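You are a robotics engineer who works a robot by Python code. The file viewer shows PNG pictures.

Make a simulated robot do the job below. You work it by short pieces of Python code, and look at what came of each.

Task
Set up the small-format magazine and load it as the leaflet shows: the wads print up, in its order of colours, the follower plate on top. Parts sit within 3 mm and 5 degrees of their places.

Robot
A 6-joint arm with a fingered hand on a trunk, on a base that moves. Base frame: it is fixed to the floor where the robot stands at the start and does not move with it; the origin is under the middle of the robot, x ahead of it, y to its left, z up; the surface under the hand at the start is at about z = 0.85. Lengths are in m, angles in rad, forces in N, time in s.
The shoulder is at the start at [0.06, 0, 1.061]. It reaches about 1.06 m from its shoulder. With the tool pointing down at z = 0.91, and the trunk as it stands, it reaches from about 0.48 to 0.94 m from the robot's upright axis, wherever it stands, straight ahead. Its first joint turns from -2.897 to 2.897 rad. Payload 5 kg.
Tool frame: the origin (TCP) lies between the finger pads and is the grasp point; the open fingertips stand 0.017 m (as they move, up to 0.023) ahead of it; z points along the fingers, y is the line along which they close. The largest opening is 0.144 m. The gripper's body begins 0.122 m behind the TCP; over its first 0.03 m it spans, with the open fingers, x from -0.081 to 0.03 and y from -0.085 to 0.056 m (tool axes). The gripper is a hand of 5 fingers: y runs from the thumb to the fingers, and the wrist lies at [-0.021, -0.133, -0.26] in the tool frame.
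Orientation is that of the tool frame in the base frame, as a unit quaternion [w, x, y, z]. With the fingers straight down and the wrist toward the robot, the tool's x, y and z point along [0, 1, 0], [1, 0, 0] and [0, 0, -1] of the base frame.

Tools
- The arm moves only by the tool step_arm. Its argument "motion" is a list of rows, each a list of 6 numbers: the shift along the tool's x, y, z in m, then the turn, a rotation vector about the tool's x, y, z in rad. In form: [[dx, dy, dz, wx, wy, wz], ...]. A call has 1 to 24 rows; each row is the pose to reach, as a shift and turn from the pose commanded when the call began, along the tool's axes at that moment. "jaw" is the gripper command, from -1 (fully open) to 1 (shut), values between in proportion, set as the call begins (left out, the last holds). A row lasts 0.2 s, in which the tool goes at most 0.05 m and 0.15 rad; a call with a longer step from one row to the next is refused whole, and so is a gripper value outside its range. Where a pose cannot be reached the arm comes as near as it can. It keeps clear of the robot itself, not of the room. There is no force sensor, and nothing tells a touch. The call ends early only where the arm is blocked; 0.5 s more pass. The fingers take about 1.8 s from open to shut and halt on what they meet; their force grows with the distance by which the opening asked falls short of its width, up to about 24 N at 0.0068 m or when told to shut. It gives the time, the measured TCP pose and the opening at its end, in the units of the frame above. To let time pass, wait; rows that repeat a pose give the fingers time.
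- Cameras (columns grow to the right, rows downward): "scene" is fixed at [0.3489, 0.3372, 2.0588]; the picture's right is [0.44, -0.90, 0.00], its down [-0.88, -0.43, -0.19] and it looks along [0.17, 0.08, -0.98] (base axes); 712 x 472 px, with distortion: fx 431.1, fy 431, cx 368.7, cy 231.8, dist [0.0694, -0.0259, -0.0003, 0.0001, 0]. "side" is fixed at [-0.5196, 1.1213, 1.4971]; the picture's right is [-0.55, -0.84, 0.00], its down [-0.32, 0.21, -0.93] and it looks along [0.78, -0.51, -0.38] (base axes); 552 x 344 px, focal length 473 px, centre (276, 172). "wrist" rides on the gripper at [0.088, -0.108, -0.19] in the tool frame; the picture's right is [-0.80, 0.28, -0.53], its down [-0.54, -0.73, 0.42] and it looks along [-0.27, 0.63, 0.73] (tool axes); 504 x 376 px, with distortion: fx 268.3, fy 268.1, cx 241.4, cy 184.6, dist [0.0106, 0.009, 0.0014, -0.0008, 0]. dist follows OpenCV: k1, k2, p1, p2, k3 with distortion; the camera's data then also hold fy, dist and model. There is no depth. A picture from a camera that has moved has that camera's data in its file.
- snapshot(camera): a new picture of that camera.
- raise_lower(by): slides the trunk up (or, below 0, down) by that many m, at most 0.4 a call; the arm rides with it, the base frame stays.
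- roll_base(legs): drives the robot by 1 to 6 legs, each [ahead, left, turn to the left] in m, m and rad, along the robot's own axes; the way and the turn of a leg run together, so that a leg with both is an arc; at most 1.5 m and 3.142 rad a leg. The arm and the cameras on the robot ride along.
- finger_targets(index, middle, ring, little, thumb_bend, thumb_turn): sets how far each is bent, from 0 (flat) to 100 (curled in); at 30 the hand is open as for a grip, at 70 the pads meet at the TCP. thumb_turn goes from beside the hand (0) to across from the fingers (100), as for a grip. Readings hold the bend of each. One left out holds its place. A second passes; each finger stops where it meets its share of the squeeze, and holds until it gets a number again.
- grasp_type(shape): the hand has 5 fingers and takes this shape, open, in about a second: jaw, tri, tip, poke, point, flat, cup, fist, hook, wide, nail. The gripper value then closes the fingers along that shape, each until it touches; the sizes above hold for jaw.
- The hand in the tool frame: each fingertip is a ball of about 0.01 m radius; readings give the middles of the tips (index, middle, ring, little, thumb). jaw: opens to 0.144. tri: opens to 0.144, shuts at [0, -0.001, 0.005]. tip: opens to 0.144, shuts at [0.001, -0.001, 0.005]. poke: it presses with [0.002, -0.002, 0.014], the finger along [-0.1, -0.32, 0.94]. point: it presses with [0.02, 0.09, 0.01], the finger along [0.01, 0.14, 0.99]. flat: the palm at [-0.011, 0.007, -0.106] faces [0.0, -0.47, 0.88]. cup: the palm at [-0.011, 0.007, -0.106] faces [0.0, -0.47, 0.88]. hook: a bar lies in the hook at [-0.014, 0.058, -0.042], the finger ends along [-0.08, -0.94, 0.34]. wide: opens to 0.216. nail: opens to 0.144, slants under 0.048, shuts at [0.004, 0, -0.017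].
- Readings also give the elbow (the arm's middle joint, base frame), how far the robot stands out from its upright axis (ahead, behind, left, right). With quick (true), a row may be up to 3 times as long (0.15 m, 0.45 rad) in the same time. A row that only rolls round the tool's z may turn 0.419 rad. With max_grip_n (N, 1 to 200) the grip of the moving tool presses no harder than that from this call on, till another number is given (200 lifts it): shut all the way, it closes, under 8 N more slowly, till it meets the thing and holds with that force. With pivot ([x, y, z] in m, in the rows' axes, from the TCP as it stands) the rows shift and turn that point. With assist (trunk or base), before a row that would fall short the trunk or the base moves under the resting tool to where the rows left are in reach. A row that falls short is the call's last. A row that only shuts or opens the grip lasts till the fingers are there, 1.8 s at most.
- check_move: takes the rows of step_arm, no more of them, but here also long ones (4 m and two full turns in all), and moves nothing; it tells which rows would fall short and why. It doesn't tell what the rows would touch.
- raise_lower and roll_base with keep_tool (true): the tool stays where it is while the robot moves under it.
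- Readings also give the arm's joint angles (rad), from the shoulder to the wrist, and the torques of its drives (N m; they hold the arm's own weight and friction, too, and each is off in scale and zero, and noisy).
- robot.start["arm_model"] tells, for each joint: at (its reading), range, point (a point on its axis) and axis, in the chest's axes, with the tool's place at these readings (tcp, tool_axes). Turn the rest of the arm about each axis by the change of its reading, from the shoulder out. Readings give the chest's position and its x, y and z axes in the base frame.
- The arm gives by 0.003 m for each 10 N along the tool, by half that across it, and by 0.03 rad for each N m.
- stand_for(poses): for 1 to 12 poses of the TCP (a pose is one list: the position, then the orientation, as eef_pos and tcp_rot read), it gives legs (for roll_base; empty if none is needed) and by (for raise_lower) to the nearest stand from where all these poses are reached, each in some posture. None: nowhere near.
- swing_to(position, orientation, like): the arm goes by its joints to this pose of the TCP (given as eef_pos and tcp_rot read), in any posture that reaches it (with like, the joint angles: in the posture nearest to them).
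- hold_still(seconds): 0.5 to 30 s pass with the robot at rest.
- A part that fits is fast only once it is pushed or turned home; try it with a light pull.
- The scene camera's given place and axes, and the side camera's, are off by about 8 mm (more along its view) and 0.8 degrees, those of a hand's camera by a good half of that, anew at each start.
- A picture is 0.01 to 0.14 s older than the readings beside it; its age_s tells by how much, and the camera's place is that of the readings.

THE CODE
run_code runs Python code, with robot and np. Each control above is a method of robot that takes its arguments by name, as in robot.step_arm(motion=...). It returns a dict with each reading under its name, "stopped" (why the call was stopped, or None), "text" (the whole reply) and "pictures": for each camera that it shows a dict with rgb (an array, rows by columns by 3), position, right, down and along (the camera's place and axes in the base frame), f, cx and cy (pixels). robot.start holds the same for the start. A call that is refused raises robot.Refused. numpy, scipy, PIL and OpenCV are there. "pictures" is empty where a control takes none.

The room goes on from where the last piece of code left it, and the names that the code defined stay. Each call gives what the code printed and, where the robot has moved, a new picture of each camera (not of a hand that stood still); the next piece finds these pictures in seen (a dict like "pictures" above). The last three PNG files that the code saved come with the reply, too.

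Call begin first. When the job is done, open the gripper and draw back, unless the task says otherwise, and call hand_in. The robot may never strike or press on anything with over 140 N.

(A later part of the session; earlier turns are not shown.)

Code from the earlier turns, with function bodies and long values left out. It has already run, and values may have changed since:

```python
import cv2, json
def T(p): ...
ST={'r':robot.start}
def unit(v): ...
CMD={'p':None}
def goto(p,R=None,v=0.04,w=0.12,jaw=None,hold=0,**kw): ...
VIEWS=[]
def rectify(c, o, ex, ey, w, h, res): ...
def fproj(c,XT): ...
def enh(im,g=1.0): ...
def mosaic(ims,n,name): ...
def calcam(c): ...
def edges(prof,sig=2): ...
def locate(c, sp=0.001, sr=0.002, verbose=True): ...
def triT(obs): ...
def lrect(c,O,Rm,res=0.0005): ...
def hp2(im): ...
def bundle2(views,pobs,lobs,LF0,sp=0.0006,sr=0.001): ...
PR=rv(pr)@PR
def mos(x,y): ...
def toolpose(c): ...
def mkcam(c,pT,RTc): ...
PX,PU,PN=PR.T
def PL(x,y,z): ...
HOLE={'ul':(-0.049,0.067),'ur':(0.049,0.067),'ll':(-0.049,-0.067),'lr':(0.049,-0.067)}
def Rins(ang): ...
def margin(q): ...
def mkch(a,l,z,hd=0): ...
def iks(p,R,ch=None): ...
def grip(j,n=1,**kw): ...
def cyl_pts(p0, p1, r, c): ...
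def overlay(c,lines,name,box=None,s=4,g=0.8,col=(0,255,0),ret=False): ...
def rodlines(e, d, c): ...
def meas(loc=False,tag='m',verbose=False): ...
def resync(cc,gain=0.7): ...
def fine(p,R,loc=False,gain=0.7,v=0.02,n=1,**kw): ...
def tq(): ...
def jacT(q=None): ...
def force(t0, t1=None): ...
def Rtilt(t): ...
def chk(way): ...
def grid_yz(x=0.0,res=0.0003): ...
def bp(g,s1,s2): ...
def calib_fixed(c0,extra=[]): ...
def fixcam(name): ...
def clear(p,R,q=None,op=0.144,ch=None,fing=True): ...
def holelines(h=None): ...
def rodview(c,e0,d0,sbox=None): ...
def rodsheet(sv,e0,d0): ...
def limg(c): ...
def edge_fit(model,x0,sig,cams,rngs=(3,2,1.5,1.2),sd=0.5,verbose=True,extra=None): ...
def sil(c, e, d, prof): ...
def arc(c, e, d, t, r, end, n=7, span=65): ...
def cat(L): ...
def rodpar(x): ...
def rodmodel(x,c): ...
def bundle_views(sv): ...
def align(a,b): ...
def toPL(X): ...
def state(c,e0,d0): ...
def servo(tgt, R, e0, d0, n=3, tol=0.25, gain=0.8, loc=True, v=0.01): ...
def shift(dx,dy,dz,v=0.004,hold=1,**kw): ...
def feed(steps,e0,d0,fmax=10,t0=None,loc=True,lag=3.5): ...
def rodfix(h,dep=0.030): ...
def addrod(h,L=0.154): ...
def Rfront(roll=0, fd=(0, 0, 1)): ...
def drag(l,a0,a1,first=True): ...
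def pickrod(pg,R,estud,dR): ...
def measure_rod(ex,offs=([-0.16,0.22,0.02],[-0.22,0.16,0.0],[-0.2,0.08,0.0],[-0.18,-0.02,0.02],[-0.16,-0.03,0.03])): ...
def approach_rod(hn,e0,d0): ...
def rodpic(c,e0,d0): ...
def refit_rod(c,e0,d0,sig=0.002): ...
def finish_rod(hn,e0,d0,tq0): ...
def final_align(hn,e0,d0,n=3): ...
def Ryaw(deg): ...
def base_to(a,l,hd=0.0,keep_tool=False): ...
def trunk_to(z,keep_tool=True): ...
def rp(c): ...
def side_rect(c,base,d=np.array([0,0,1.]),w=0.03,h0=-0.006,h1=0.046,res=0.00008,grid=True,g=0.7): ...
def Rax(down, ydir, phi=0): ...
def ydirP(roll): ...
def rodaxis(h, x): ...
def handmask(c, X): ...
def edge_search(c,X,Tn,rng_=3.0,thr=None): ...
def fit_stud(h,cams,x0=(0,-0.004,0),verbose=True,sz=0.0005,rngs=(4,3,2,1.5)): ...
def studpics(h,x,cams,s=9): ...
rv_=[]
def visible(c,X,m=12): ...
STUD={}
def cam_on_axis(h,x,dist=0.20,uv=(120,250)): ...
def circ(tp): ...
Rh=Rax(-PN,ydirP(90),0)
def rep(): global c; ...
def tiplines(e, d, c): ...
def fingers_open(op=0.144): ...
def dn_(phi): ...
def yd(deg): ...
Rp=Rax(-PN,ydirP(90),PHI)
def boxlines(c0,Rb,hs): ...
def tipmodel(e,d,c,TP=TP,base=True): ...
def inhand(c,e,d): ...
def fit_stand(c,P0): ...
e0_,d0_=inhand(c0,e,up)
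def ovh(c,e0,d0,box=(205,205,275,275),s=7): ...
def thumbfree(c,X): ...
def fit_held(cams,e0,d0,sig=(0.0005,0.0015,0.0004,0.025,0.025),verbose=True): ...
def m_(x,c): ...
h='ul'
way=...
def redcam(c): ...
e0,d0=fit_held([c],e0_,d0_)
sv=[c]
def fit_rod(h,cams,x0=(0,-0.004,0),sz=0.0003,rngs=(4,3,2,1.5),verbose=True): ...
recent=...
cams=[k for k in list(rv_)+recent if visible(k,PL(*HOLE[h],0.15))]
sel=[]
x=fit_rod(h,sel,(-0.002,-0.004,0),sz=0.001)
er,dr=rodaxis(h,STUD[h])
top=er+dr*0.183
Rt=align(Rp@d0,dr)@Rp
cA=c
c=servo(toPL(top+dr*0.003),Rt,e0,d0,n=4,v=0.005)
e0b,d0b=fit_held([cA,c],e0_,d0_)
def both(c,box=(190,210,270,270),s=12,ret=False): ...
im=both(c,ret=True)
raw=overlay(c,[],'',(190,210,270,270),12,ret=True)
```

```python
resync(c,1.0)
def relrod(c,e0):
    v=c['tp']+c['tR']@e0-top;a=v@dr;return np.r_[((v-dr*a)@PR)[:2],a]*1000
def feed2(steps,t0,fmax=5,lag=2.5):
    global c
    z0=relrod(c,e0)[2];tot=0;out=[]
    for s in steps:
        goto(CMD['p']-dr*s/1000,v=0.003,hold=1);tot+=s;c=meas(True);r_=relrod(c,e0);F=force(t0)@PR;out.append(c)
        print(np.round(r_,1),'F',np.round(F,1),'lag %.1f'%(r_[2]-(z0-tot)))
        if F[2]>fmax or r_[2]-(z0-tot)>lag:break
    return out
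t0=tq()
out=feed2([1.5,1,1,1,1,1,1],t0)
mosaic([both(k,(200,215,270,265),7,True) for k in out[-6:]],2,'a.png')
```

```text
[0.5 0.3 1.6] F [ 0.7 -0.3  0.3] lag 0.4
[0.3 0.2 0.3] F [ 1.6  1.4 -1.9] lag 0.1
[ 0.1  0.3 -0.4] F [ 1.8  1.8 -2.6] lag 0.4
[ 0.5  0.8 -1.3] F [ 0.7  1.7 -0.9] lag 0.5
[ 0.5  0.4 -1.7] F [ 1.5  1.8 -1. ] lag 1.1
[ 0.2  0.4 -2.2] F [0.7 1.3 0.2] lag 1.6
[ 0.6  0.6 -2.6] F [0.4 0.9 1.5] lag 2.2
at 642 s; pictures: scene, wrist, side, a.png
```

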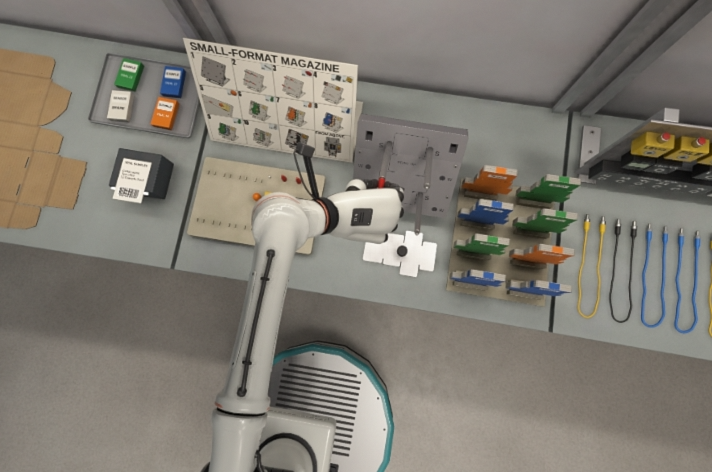

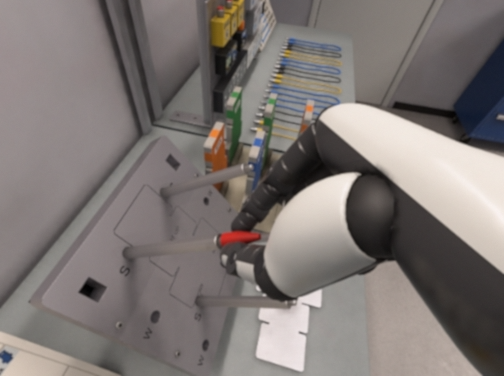

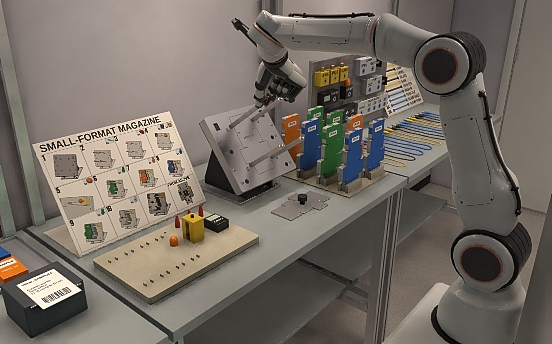

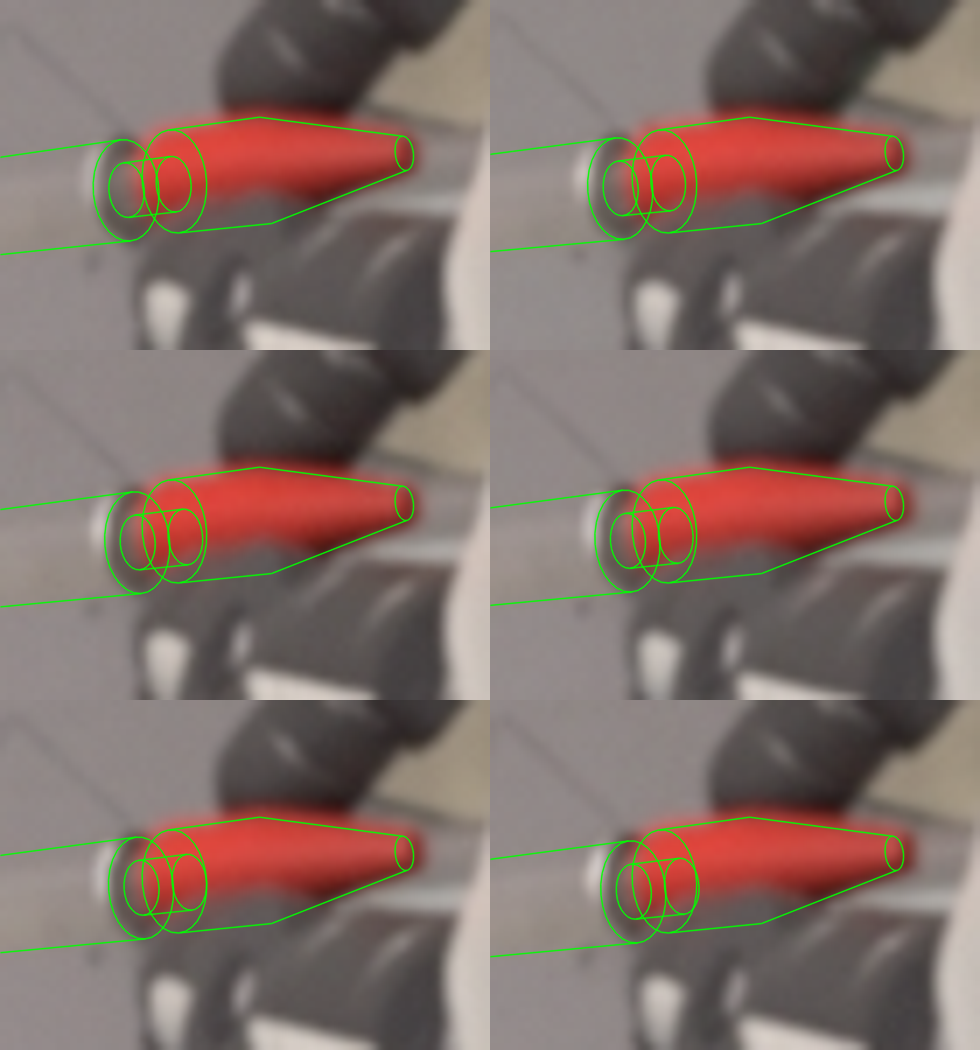

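```python
def nudge(tg,n=3,tol=0.22):
    global c
    for i in range(n+1):
        c=meas(True);r_=relrod(c,e0);err=np.array(tg)-r_
        if i==n or (np.linalg.norm(err[:2])<tol and abs(err[2])<0.7):break
        goto(CMD['p']+(PR@np.r_[err[:2]*0.8,0]+dr*err[2]*0.8)/1000,v=0.003,hold=1)
    print('at',np.round(r_,2),i);return c
goto(CMD['p']+dr*0.006,v=0.003,hold=1)
c=meas(True);print(fit_held([c],e0_,d0_))
nudge((0.55,-0.75,1.0));t0=tq()
out=feed2([1,1,1,1,1,1],t0,lag=1.6)
mosaic([both(k,(200,215,270,265),7,True) for k in out[-4:]],2,'a.png')
```

```text
fit [  0.23   0.25   0.05 -22.72  28.75] sd [ 0.36  0.31  0.32 16.84 15.81] n [23] rms 0.37
(array([ 0.0072, -0.0014,  0.016 ]), array([-0.3963,  0.0309, -0.9176]))
at [ 0.2  -0.96  0.82] 3
[ 0.  -1.4 -0.1] F [ 0.7  1.6 -2.1] lag 0.1
[-0.2 -1.2 -0.1] F [ 0.4  0.5 -0.1] lag 1.0
[ 0.2 -1.2 -1.8] F [0.9 0.  0.9] lag 0.4
[ 0.4 -0.6 -2.6] F [ 1.   0.9 -1.5] lag 0.6
[ 0.3 -0.4 -2.6] F [0.1 0.5 0.1] lag 1.6
[ 0.  -0.4 -3.2] F [0.4 1.1 0.6] lag 2.0
at 648 s; pictures: scene, wrist, side, a.png
```

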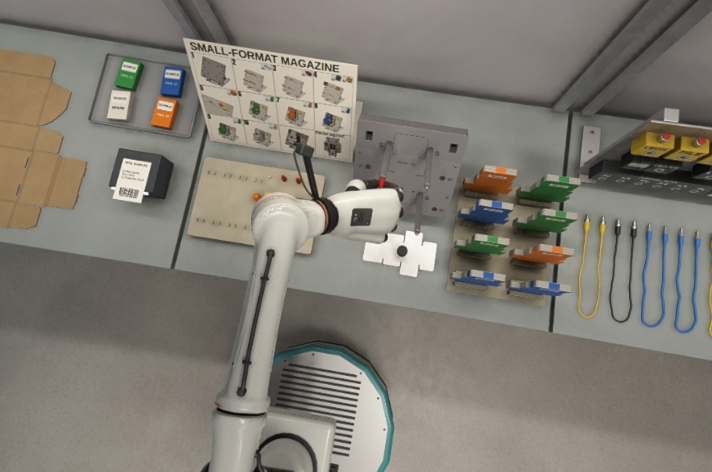

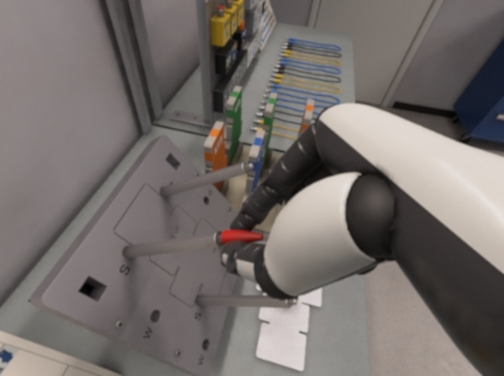

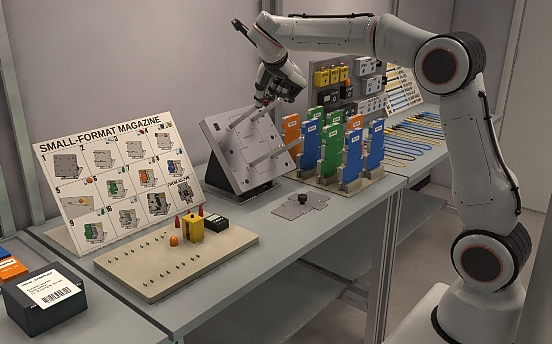

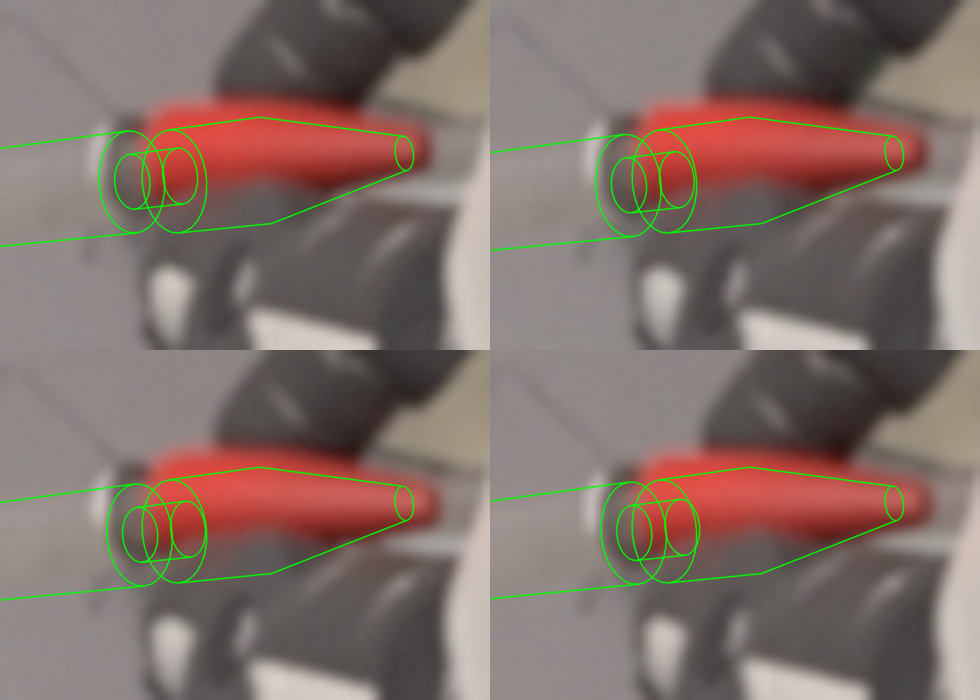

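```python
for v in VIEWS[-14:]:print(np.round(v['tips'][[0,4]]*1000,1).tolist())
print(ST['r']['opening'],ST['r']['bend'])
raw=lambda c,box=(195,210,275,270),s=6: overlay(c,[],'',box,s,ret=True)
mosaic([raw(calcam(v)) for v in VIEWS[-10:-2]],2,'a.png')
```

```text
[[1.1, 14.6, 5.0], [0.4, -16.1, 4.0]]
[[1.8, 14.5, 4.7], [1.3, -15.3, 5.1]]
[[1.7, 14.0, 5.1], [1.0, -15.5, 3.4]]
[[1.7, 14.0, 5.1], [0.5, -17.6, 4.2]]
[[1.7, 14.0, 5.1], [0.5, -17.6, 4.2]]
[[1.7, 14.0, 5.1], [1.2, -15.7, 3.5]]
[[1.7, 14.0, 5.1], [1.2, -15.7, 3.5]]
[[1.7, 14.0, 5.1], [1.2, -15.7, 3.5]]
[[1.5, 13.3, 5.8], [0.8, -14.2, 3.0]]
[[1.5, 13.3, 5.8], [0.8, -14.2, 3.0]]
[[1.5, 13.3, 5.8], [0.8, -14.2, 3.0]]
[[1.5, 13.3, 5.8], [0.8, -14.2, 3.0]]
[[1.5, 13.3, 5.8], [0.8, -14.2, 3.0]]
[[1.9, 12.1, 5.5], [0.8, -14.2, 3.0]]
0.0092 [68.0, 100.0, 100.0, 100.0, 67.0, 100.0]
at 648 s; pictures: a.png
```

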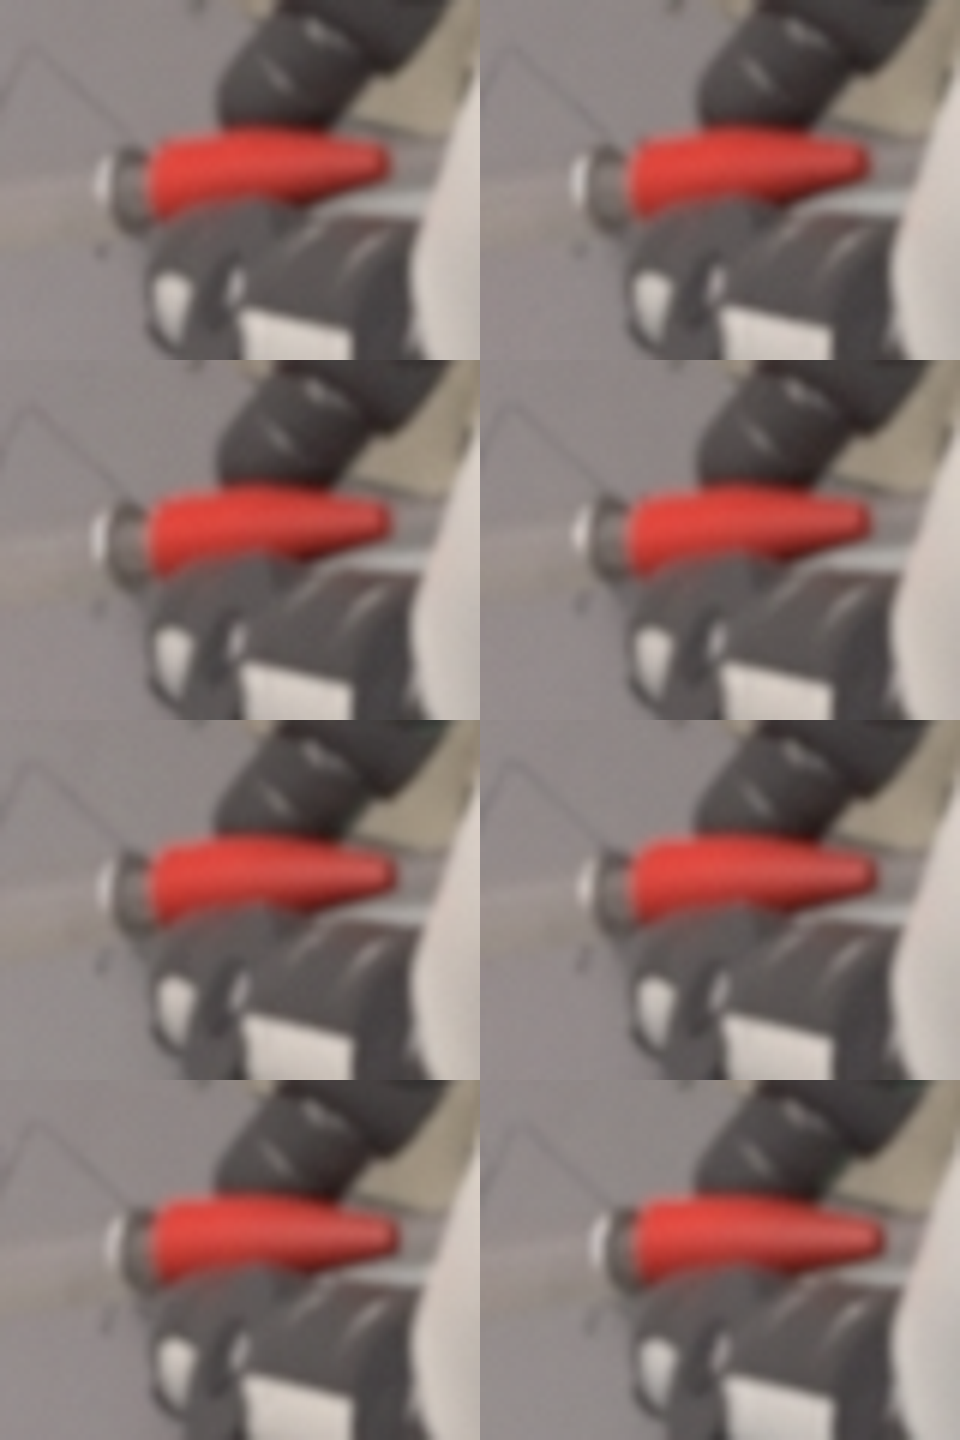

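```python
def pair(c,ep,dp,xr):
    e,d=fit_held([c],ep,dp,sig=(0.001,0.001,0.001,0.08,0.08),verbose=False)
    e,d=fit_held([c],e,d,sig=(0.0005,0.0005,0.0005,0.04,0.04),verbose=False)
    k=dict(c);k['mask']=False;k['thr']=0.004
    def model(x,c):
        er,dr=rodaxis(h,np.r_[x,0.00073]);ts=lambda a,b,n,r=0.0065:[(t,r) for t in np.linspace(a,b,n)]
        return cat([sil(c,er,dr,ts(0.13,0.173,10)),arc(c,er,dr,0.175,0.0065,-1,7,70)])
    x=edge_fit(model,xr,[0.003,0.003],[k],verbose=False)
    tp=PL(HOLE[h][0]+x[0],HOLE[h][1]+x[1],0.153);b=c['tp']+c['tR']@e
    ray=unit(tp-T(c['position']));ac=unit(np.cross(ray,dr));al=np.cross(ac,ray)
    return e,d,x,np.array([(b-tp)@ac,(b-tp)@al/(al@dr)])*1000
ep,dp,xr=e0.copy(),d0.copy(),np.array([-0.0021,-0.0046])
for v in VIEWS[-20:]:
    k=locate(v,verbose=False);e,d,x_,rel=pair(k,e0,d0,xr)
    print('cmd %.1f'%relrod(dict(tp=v['cmd'][0],tR=v['cmd'][1]),e0)[2],'hand',np.round(relrod(k,e0),1),'e',np.round(e*1000,1),'d',np.round(np.degrees([np.arctan2(-d[0],-d[2]),d[1]]),1),'rod',np.round(x_*1000,1),'across,gap',np.round(rel,2))
```

```text
cmd 2.7 hand [-0.6  0.5  3. ] e [ 8.2 -2.3 16. ] d [24.7  4.5] rod [-2.2 -4.3] across,gap [0.45 1.39]
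cmd 2.7 hand [-0.4  0.1  2.7] e [ 8.3 -2.4 15.9] d [25.2  4.8] rod [-2.  -4.1] across,gap [0.78 1.31]
cmd 1.2 hand [0.5 0.3 1.6] e [ 8.2 -2.2 16. ] d [24.6  4.4] rod [-2.  -4.5] across,gap [-0.19  0.52]
cmd 0.2 hand [0.3 0.2 0.3] e [ 8.4 -2.1 15.7] d [25.8  4.1] rod [-2.5 -4.6] across,gap [-0.76 -0.72]
cmd -0.8 hand [ 0.1  0.3 -0.4] e [ 8.6 -2.1 15.7] d [26.6  4.2] rod [-2.2 -4.2] across,gap [-0.34 -1.46]
cmd -1.8 hand [ 0.5  0.8 -1.3] e [ 8.1 -2.  15.8] d [25.5  3.7] rod [-2.3 -4.1] across,gap [-0.64 -1.96]
cmd -2.8 hand [ 0.5  0.4 -1.7] e [ 8.3 -2.1 15.3] d [26.9  4.8] rod [-2.1 -4.3] across,gap [-0.58 -2.2 ]
cmd -3.8 hand [ 0.2  0.4 -2.2] e [ 8.2 -1.8 15.2] d [26.6  4.7] rod [-2.5 -4. ] across,gap [-0.54 -2.16]
cmd -4.8 hand [ 0.6  0.6 -2.6] e [ 7.9 -1.8 15.2] d [26.4  4.5] rod [-2. -4.] across,gap [-0.62 -2.4 ]
cmd 1.2 hand [0.7 0.2 0.9] e [ 8.2 -2.3 15.6] d [26.4  4.5] rod [-2.1 -4.1] across,gap [-0.16  0.35]
cmd 1.2 hand [0.7 0.3 0.9] e [ 8.2 -2.3 15.6] d [26.5  4.5] rod [-2.  -4.1] across,gap [-0.13  0.37]
cmd 1.3 hand [ 0.6 -0.1  1.6] e [ 8.1 -2.1 15.6] d [25.9  4.1] rod [-2.  -4.2] across,gap [-0.06  1.3 ]
cmd 0.9 hand [ 1.2 -1.   1. ] e [ 8.6 -2.  15.4] d [27.6  4.6] rod [-1.3 -4.4] across,gap [0.01 0.89]
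cmd 0.9 hand [ 0.2 -1.   0.8] e [ 8.6 -2.  15.5] d [27.1  4.5] rod [-1.3 -4.2] across,gap [1.01 0.34]
cmd -0.1 hand [ 0.  -1.4 -0.1] e [ 9.7 -0.7 14.3] d [30.7  4.5] rod [-2.8 -7. ] across,gap [-3.45 -1.32]
cmd -1.1 hand [-0.2 -1.2 -0.1] e [ 9.7 -0.2 14.2] d [30.9  3.4] rod [-1.2 -4.1] across,gap [-0.72 -0.01]
cmd -2.1 hand [ 0.2 -1.2 -1.8] e [ 8.5  1.  15.3] d [23.9 -1.8] rod [-3.2 -6. ] across,gap [-3.88 -0.7 ]
cmd -3.1 hand [ 0.4 -0.6 -2.6] e [ 8.4  1.1 15. ] d [25.  -1.6] rod [-3.2 -4.8] across,gap [-3.74 -0.59]
cmd -4.1 hand [ 0.3 -0.4 -2.6] e [ 8.7  1.1 14.7] d [27.  -1.7] rod [-2.9 -4.7] across,gap [-3.68 -0.87]
cmd -5.1 hand [ 0.  -0.4 -3.2] e [ 8.5  1.  14.7] d [27.5 -1.6] rod [-3.5 -5.1] across,gap [-3.93 -1.57]
at 648 s; pictures: none, as the robot has not moved
```

```python
fr=[]
for s in (1.5,1.5,1.5,2,3,8):
    goto(CMD['p']+dr*s/1000,v=0.003,hold=1);c=meas(True);fr.append(c);print(np.round(relrod(c,e0),1),np.round(force(t0)@PR,1),ST['r']['opening'],np.round(c['tips'][[0,4]]*1000,1).tolist())
mosaic([raw(k,(190,210,275,270),6) for k in fr],2,'a.png')
```

```text
[-0.2 -0.4 -3.2] [ 0.6  1.2 -1.2] 0.0107 [[1.9, 12.1, 5.5], [0.8, -14.2, 3.0]]
[-0.4 -0.7 -2.7] [ 0.1  0.3 -2.7] 0.0115 [[1.8, 12.7, 5.1], [-0.3, -15.5, 3.1]]
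[-0.5 -0.5 -0.9] [ 0.6  1.4 -3.2] 0.0115 [[1.8, 12.7, 5.1], [-0.3, -15.5, 3.1]]
[ 0.5 -0.2  1.7] [ 0.1  1.2 -2. ] 0.0116 [[1.8, 12.7, 5.1], [-0.3, -15.5, 3.1]]
[-0.2 -0.3  4.3] [ 0.3  1.2 -1.8] 0.0116 [[1.8, 12.7, 5.1], [-0.3, -15.5, 3.1]]
[ 0.4 -0.9 12.4] [-0.1  0.9 -0.8] 0.0116 [[1.8, 12.7, 5.1], [-0.3, -15.5, 3.1]]
at 653 s; pictures: scene, wrist, side, a.png
```

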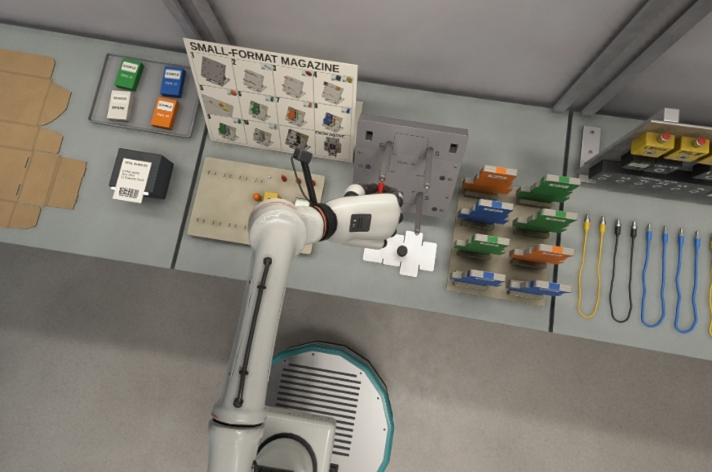

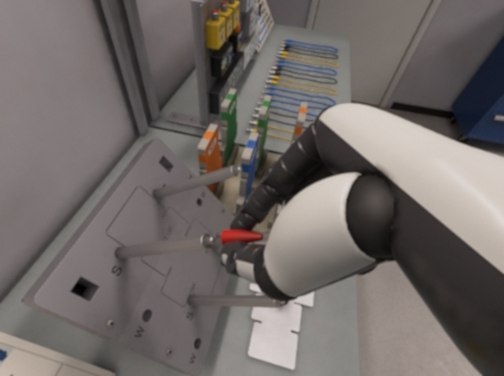

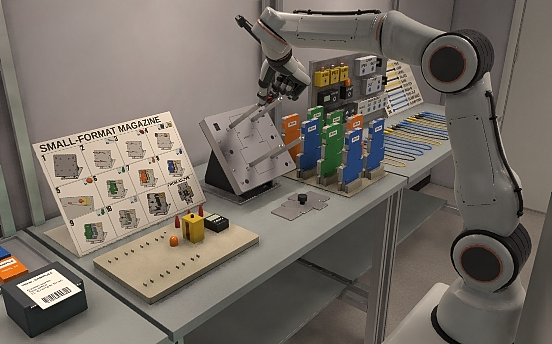

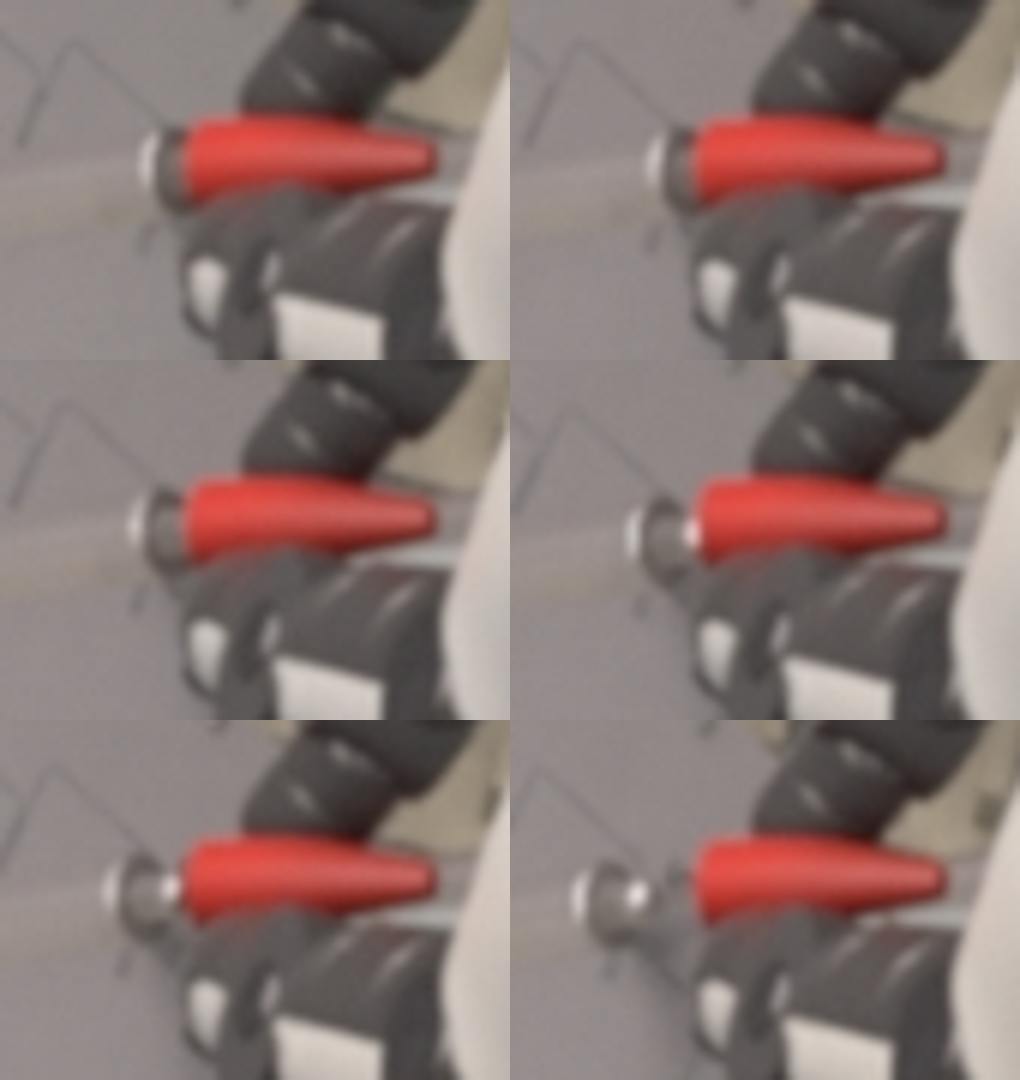

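```python
c=fr[-1]
e1,d1=fit_held([c],np.array([0.0092,0.0,0.0145]),unit([-0.48,0.02,-0.87]),sig=(0.001,0.001,0.0005,0.08,0.08));print(e1*1000,d1)
sc_,sd_=fixcam('scene'),fixcam('side')
ims=[]
L=lambda k: tiplines(c['tp']+c['tR']@e1,c['tR']@d1,k)+sum([rodlines(*rodaxis(hh,np.r_[STUD[hh][:2],0]),k) for hh in ('ul','ur')],[])
for k,hw in ((sc_,30),(sd_,30),(c,30)):
    u=fproj(k,c['tp']+c['tR']@e1)[0].astype(int)+([10,0] if k is not sd_ else [0,0])
    box=(u[0]-hw,u[1]-20,u[0]+hw,u[1]+20)
    ims+=[overlay(k,L(k),'',box,11,ret=True),overlay(k,[],'',box,11,ret=True)]
mosaic(ims,2,'a.png')
```

```text
fit [ -0.15   0.28   0.09  17.54 -44.1 ] sd [ 0.52  0.38  0.4  25.14 18.17] n [25] rms 0.24
[ 8.8336  0.8344 14.6027] [-0.4675 -0.0239 -0.8837]
at 653 s; pictures: a.png
```

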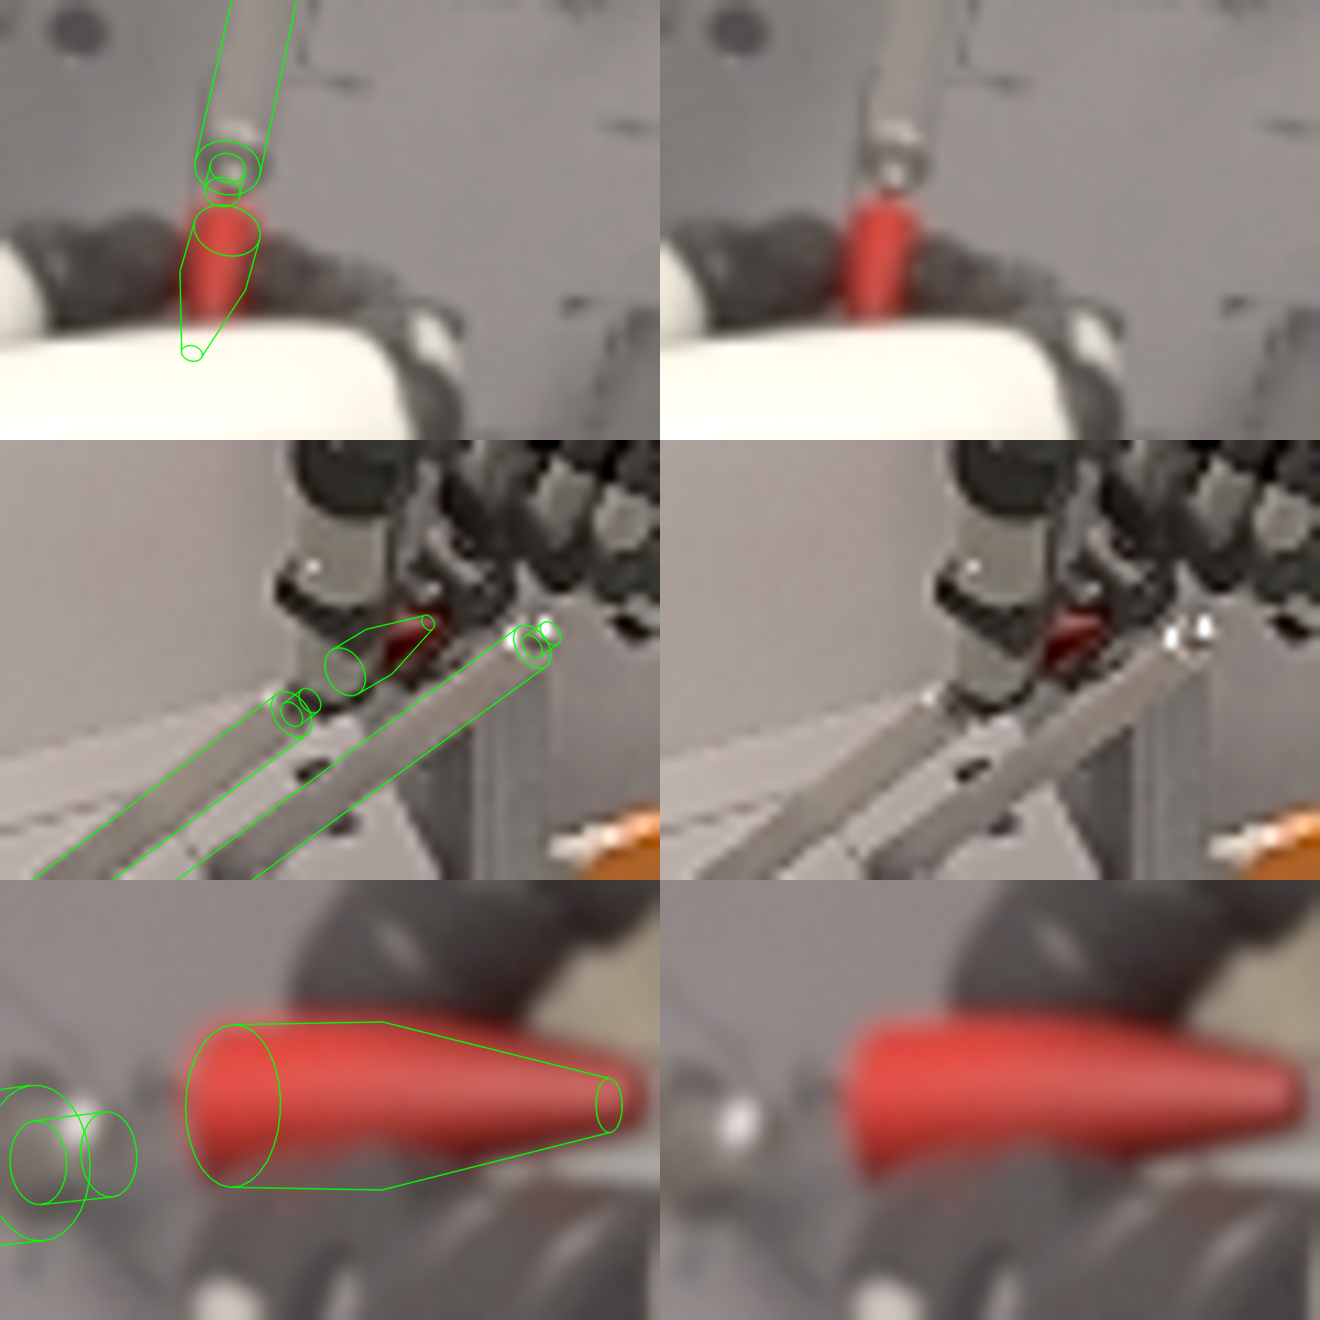

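```python
def shoulder_patch(c,h,xy,w=0.024,res=0.0001,z=0.145):
    return rectify(c,PL(HOLE[h][0]+xy[0]-w/2,HOLE[h][1]+xy[1]+w/2,z),PX,-PU,w,w,res)
def track(cref,c,h,xy,R_=0.0085,s=30,left=False):
    A=cv2.GaussianBlur(shoulder_patch(cref,h,xy).astype(np.float32).mean(2),(0,0),3);Bm=cv2.GaussianBlur(shoulder_patch(c,h,xy).astype(np.float32).mean(2),(0,0),3)
    n=A.shape[0];gx,gy=np.meshgrid((np.arange(n)-n/2)*1e-4,-(np.arange(n)-n/2)*1e-4);M=(gx**2+gy**2<R_**2)
    if left:
        v=toPL(T(c['position']))[:2]-np.array(HOLE[h]);v/=np.linalg.norm(v);M&=(gx*v[0]+gy*v[1]>0.002)
    r=cv2.matchTemplate(Bm,A[s:-s,s:-s],cv2.TM_CCOEFF_NORMED,mask=M[s:-s,s:-s].astype(np.float32));_,mx,_,lo=cv2.minMaxLoc(r)
    return np.array([lo[0]-s,-(lo[1]-s)])*1e-4,mx
xy=STUD[h][:2]*0.95
for v in VIEWS[-28:]:
    k=locate(v,verbose=False);d_,m=track(cA,k,h,xy,left=True);print(np.round(relrod(k,e0),1),np.round(d_*1000,1),round(m,2))
print(track(cA,fr[-1],h,xy))
mosaic([cv2.resize(enh(shoulder_patch(k,h,xy),0.8),None,fx=2,fy=2) for k in (sel[0],sel[1],sv[0],cA,fr[-2],fr[-1])],3,'a.png')
```

```text
[ 1.3 -2.   3.7] [0. 0.] 0.99
[-0.3  0.1  2.3] [-0.2 -0.3] 0.99
[-0.6  0.5  3. ] [-0.2  0. ] 0.98
[-0.4  0.1  2.7] [0.  0.1] 0.98
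[0.5 0.3 1.6] [ 0.  -0.2] 0.98
[0.3 0.2 0.3] [-0.1 -0.3] 0.99
[ 0.1  0.3 -0.4] [-0.2 -0.1] 0.99
[ 0.5  0.8 -1.3] [0.  0.2] 0.99
[ 0.5  0.4 -1.7] [0.1 0. ] 0.99
[ 0.2  0.4 -2.2] [-0.1  0.4] 0.99
[ 0.6  0.6 -2.6] [0.2 0.3] 0.99
[0.7 0.2 0.9] [-0.1  0. ] 0.98
[0.7 0.3 0.9] [-0.1  0. ] 0.98
[ 0.6 -0.1  1.6] [-0.1 -0.1] 0.98
[ 1.2 -1.   1. ] [ 0.6 -0.3] 0.99
[ 0.2 -1.   0.8] [ 0.5 -0.2] 0.98
[ 0.  -1.4 -0.1] [0.8 0. ] 0.99
[-0.2 -1.2 -0.1] [0.7 0. ] 0.99
[ 0.2 -1.2 -1.8] [1.5 0.4] 0.99
[ 0.4 -0.6 -2.6] [1.9 0.8] 0.99
[ 0.3 -0.4 -2.6] [1.5 1.4] 0.99
[ 0.  -0.4 -3.2] [0.9 1.5] 0.99
[-0.2 -0.4 -3.2] [0.7 1.8] 0.99
[-0.4 -0.7 -2.7] [0.4 1.4] 0.99
[-0.5 -0.5 -0.9] [0.3 1.4] 0.99
[ 0.5 -0.2  1.7] [0.3 1.3] 0.98
[-0.2 -0.3  4.3] [0.4 1.5] 0.99
[ 0.4 -0.9 12.4] [0.3 1.1] 0.98
(array([0.0005, 0.0012]), 0.9839890003204346)
at 653 s; pictures: a.png
```

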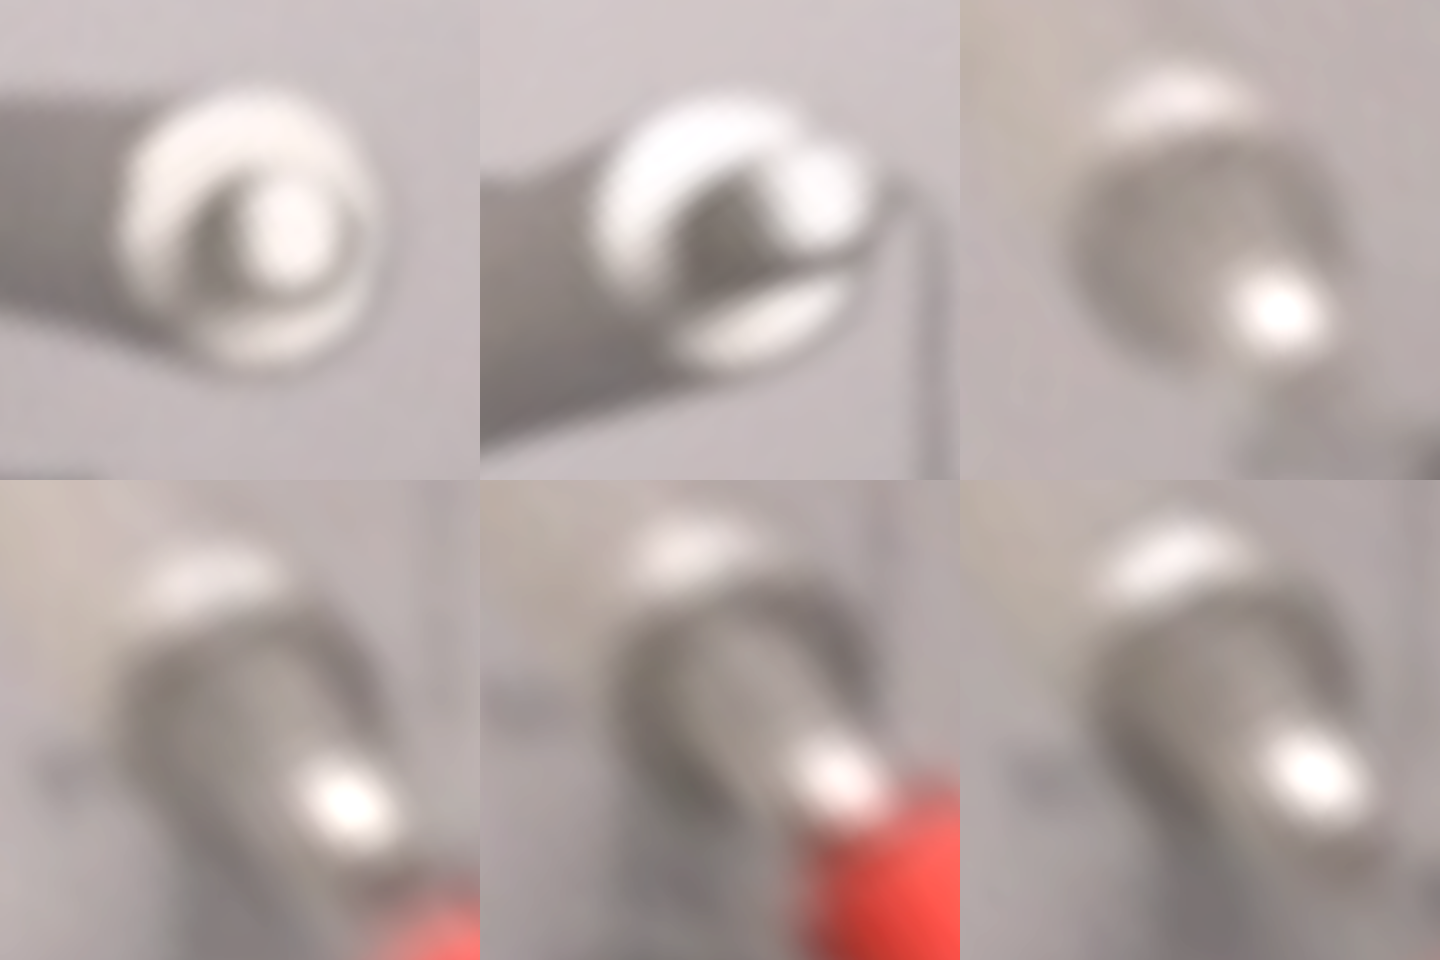

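```python
cB=fr[-1]
goto(CMD['p']+dr*0.035,v=0.01)
pv=(CMD['p'].copy(),CMD['R'].copy())
goto(PL(-0.04,-0.06,0.215),Rh,v=0.015,w=0.05,hold=1)
c=meas(True,verbose=True);c_v=c
x2=fit_rod(h,[c_v],x,sz=1e-5)
print('track vs earlier view',track(sel[1],c_v,h,xy),track(cA,cB,h,xy))
for k in (sel[1],c_v,cA,cB):print(np.round(toPL(T(k['position'])),3))
mosaic([cv2.resize(enh(shoulder_patch(k,h,xy),0.8),None,fx=2,fy=2) for k in (sel[1],c_v)]+[raw(c_v,(205,205,285,285),6)],3,'a.png')
```

```text
locate n=22 dp [-0.22  0.26 -0.57] dr [ 0.13  0.1  -0.01] rms 0.11
fit [-1.37 -3.39  0.73] sd [0.23 0.15 0.01] n [27] rms 0.37
track vs earlier view (array([0.    , 0.0005]), 0.9587729573249817) (array([0.0005, 0.0012]), 0.9839890003204346)
[-0.163  0.017  0.367]
[-0.151  0.029  0.405]
[-0.169  0.21   0.323]
[-0.168  0.21   0.324]
at 657 s; pictures: scene, wrist, side, a.png
```

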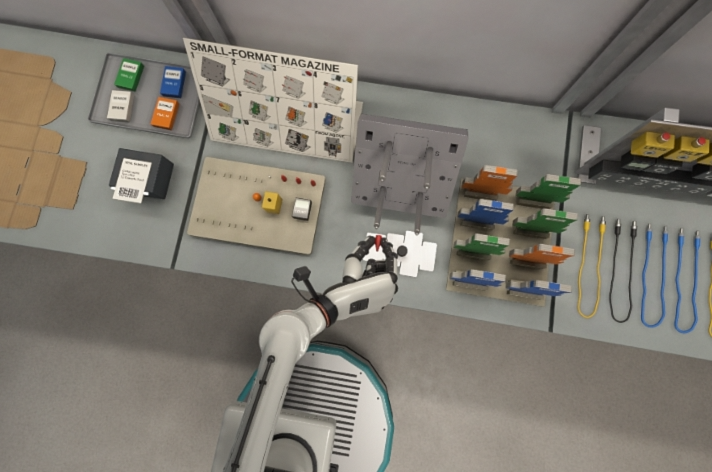

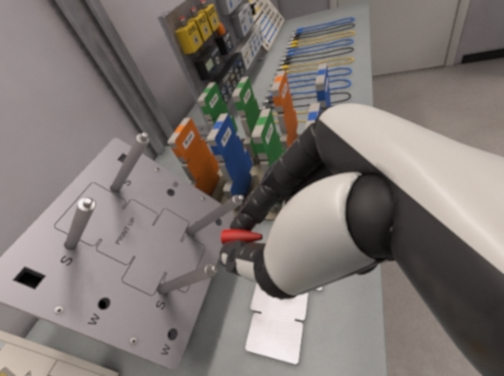

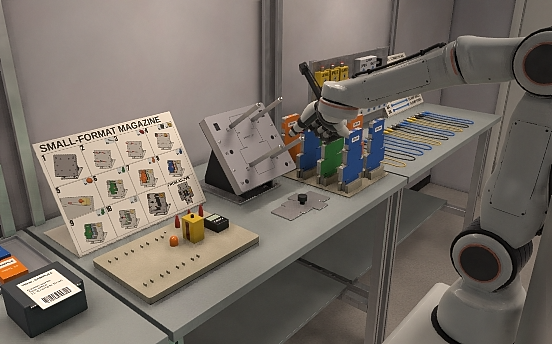

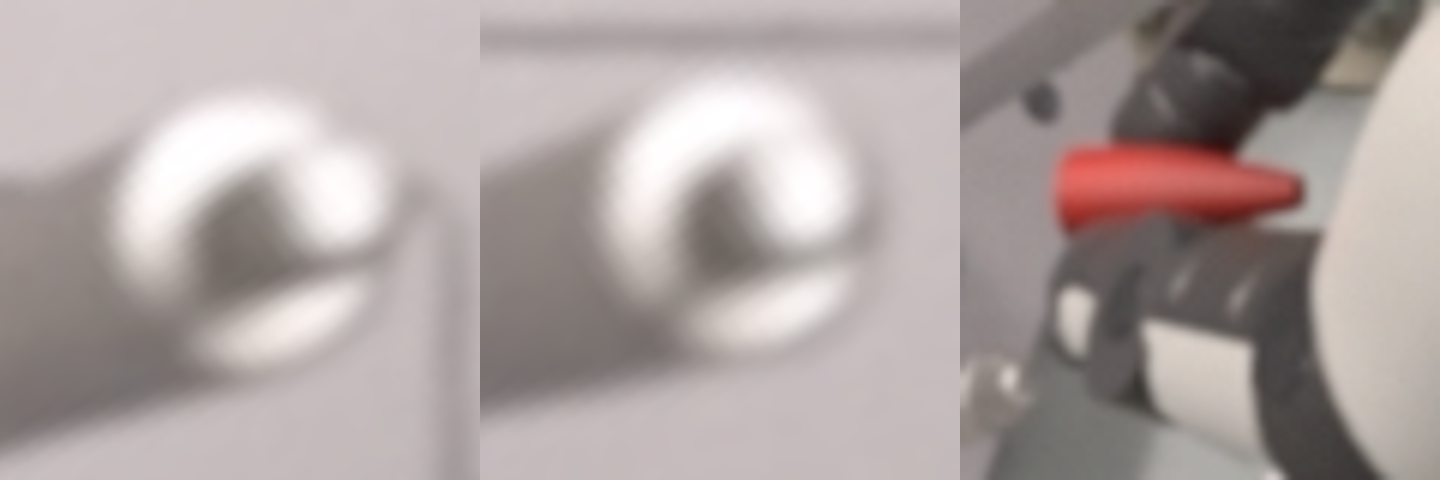

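```python
e1,d1=fit_held([c_v,cB],np.array([0.0088,0.0005,0.0149]),unit([-0.485,-0.024,-0.874]),sig=(0.0004,0.0004,0.0004,0.03,0.03));print(e1*1000,d1)
e0=(e1+np.array([0.0088,0.0003,0.0152]))/2;d0=d1
STUD[h]=np.array([-0.0016,-0.0035,0]);er,dr=rodaxis(h,STUD[h]);top=er+dr*0.183;xy=STUD[h][:2]*0.95
Rt=align(Rp@d0,dr)@Rp
goto(top+dr*0.05-Rt@e0,Rt,v=0.015,w=0.05)
goto(top+dr*0.012-Rt@e0,Rt,v=0.01,hold=1)
c=meas(True);resync(c,1.0);goto(top+dr*0.010-Rt@e0,Rt,v=0.01,hold=1);cA=meas(True)
print(relrod(cA,e0),state(cA,e0,d0)[1],np.degrees(dr@PR)[:2],track(cB,cA,h,xy))
print(fit_held([cA],e0,d0,sig=(0.0004,0.0004,0.0004,0.03,0.03)))
nudge((0,0,3.0));t0=tq()
both(c)
```

```text
fit [ 0.3   0.53  0.15 -3.79 19.44] sd [ 0.28  0.2   0.25 18.74 14.52] n [25, 25] rms 0.33
[ 9.032   0.7877 14.5937] [-0.4885 -0.0046 -0.8725]
[ 0.8314  0.0651 10.416 ] [-0.6363 -0.9859] [-0.5455 -1.1933] (array([-0.0001, -0.0003]), 0.8636531829833984)
fit [  0.39   0.45   0.14 -32.84  30.  ] sd [ 0.29  0.22  0.26 22.34 17.67] n [26] rms 0.37
(array([0.0095, 0.0006, 0.0144]), array([-0.5167,  0.0254, -0.8558]))
at [-0.02 -0.85  3.36] 3
at 664 s; pictures: scene, wrist, side, a.png
```

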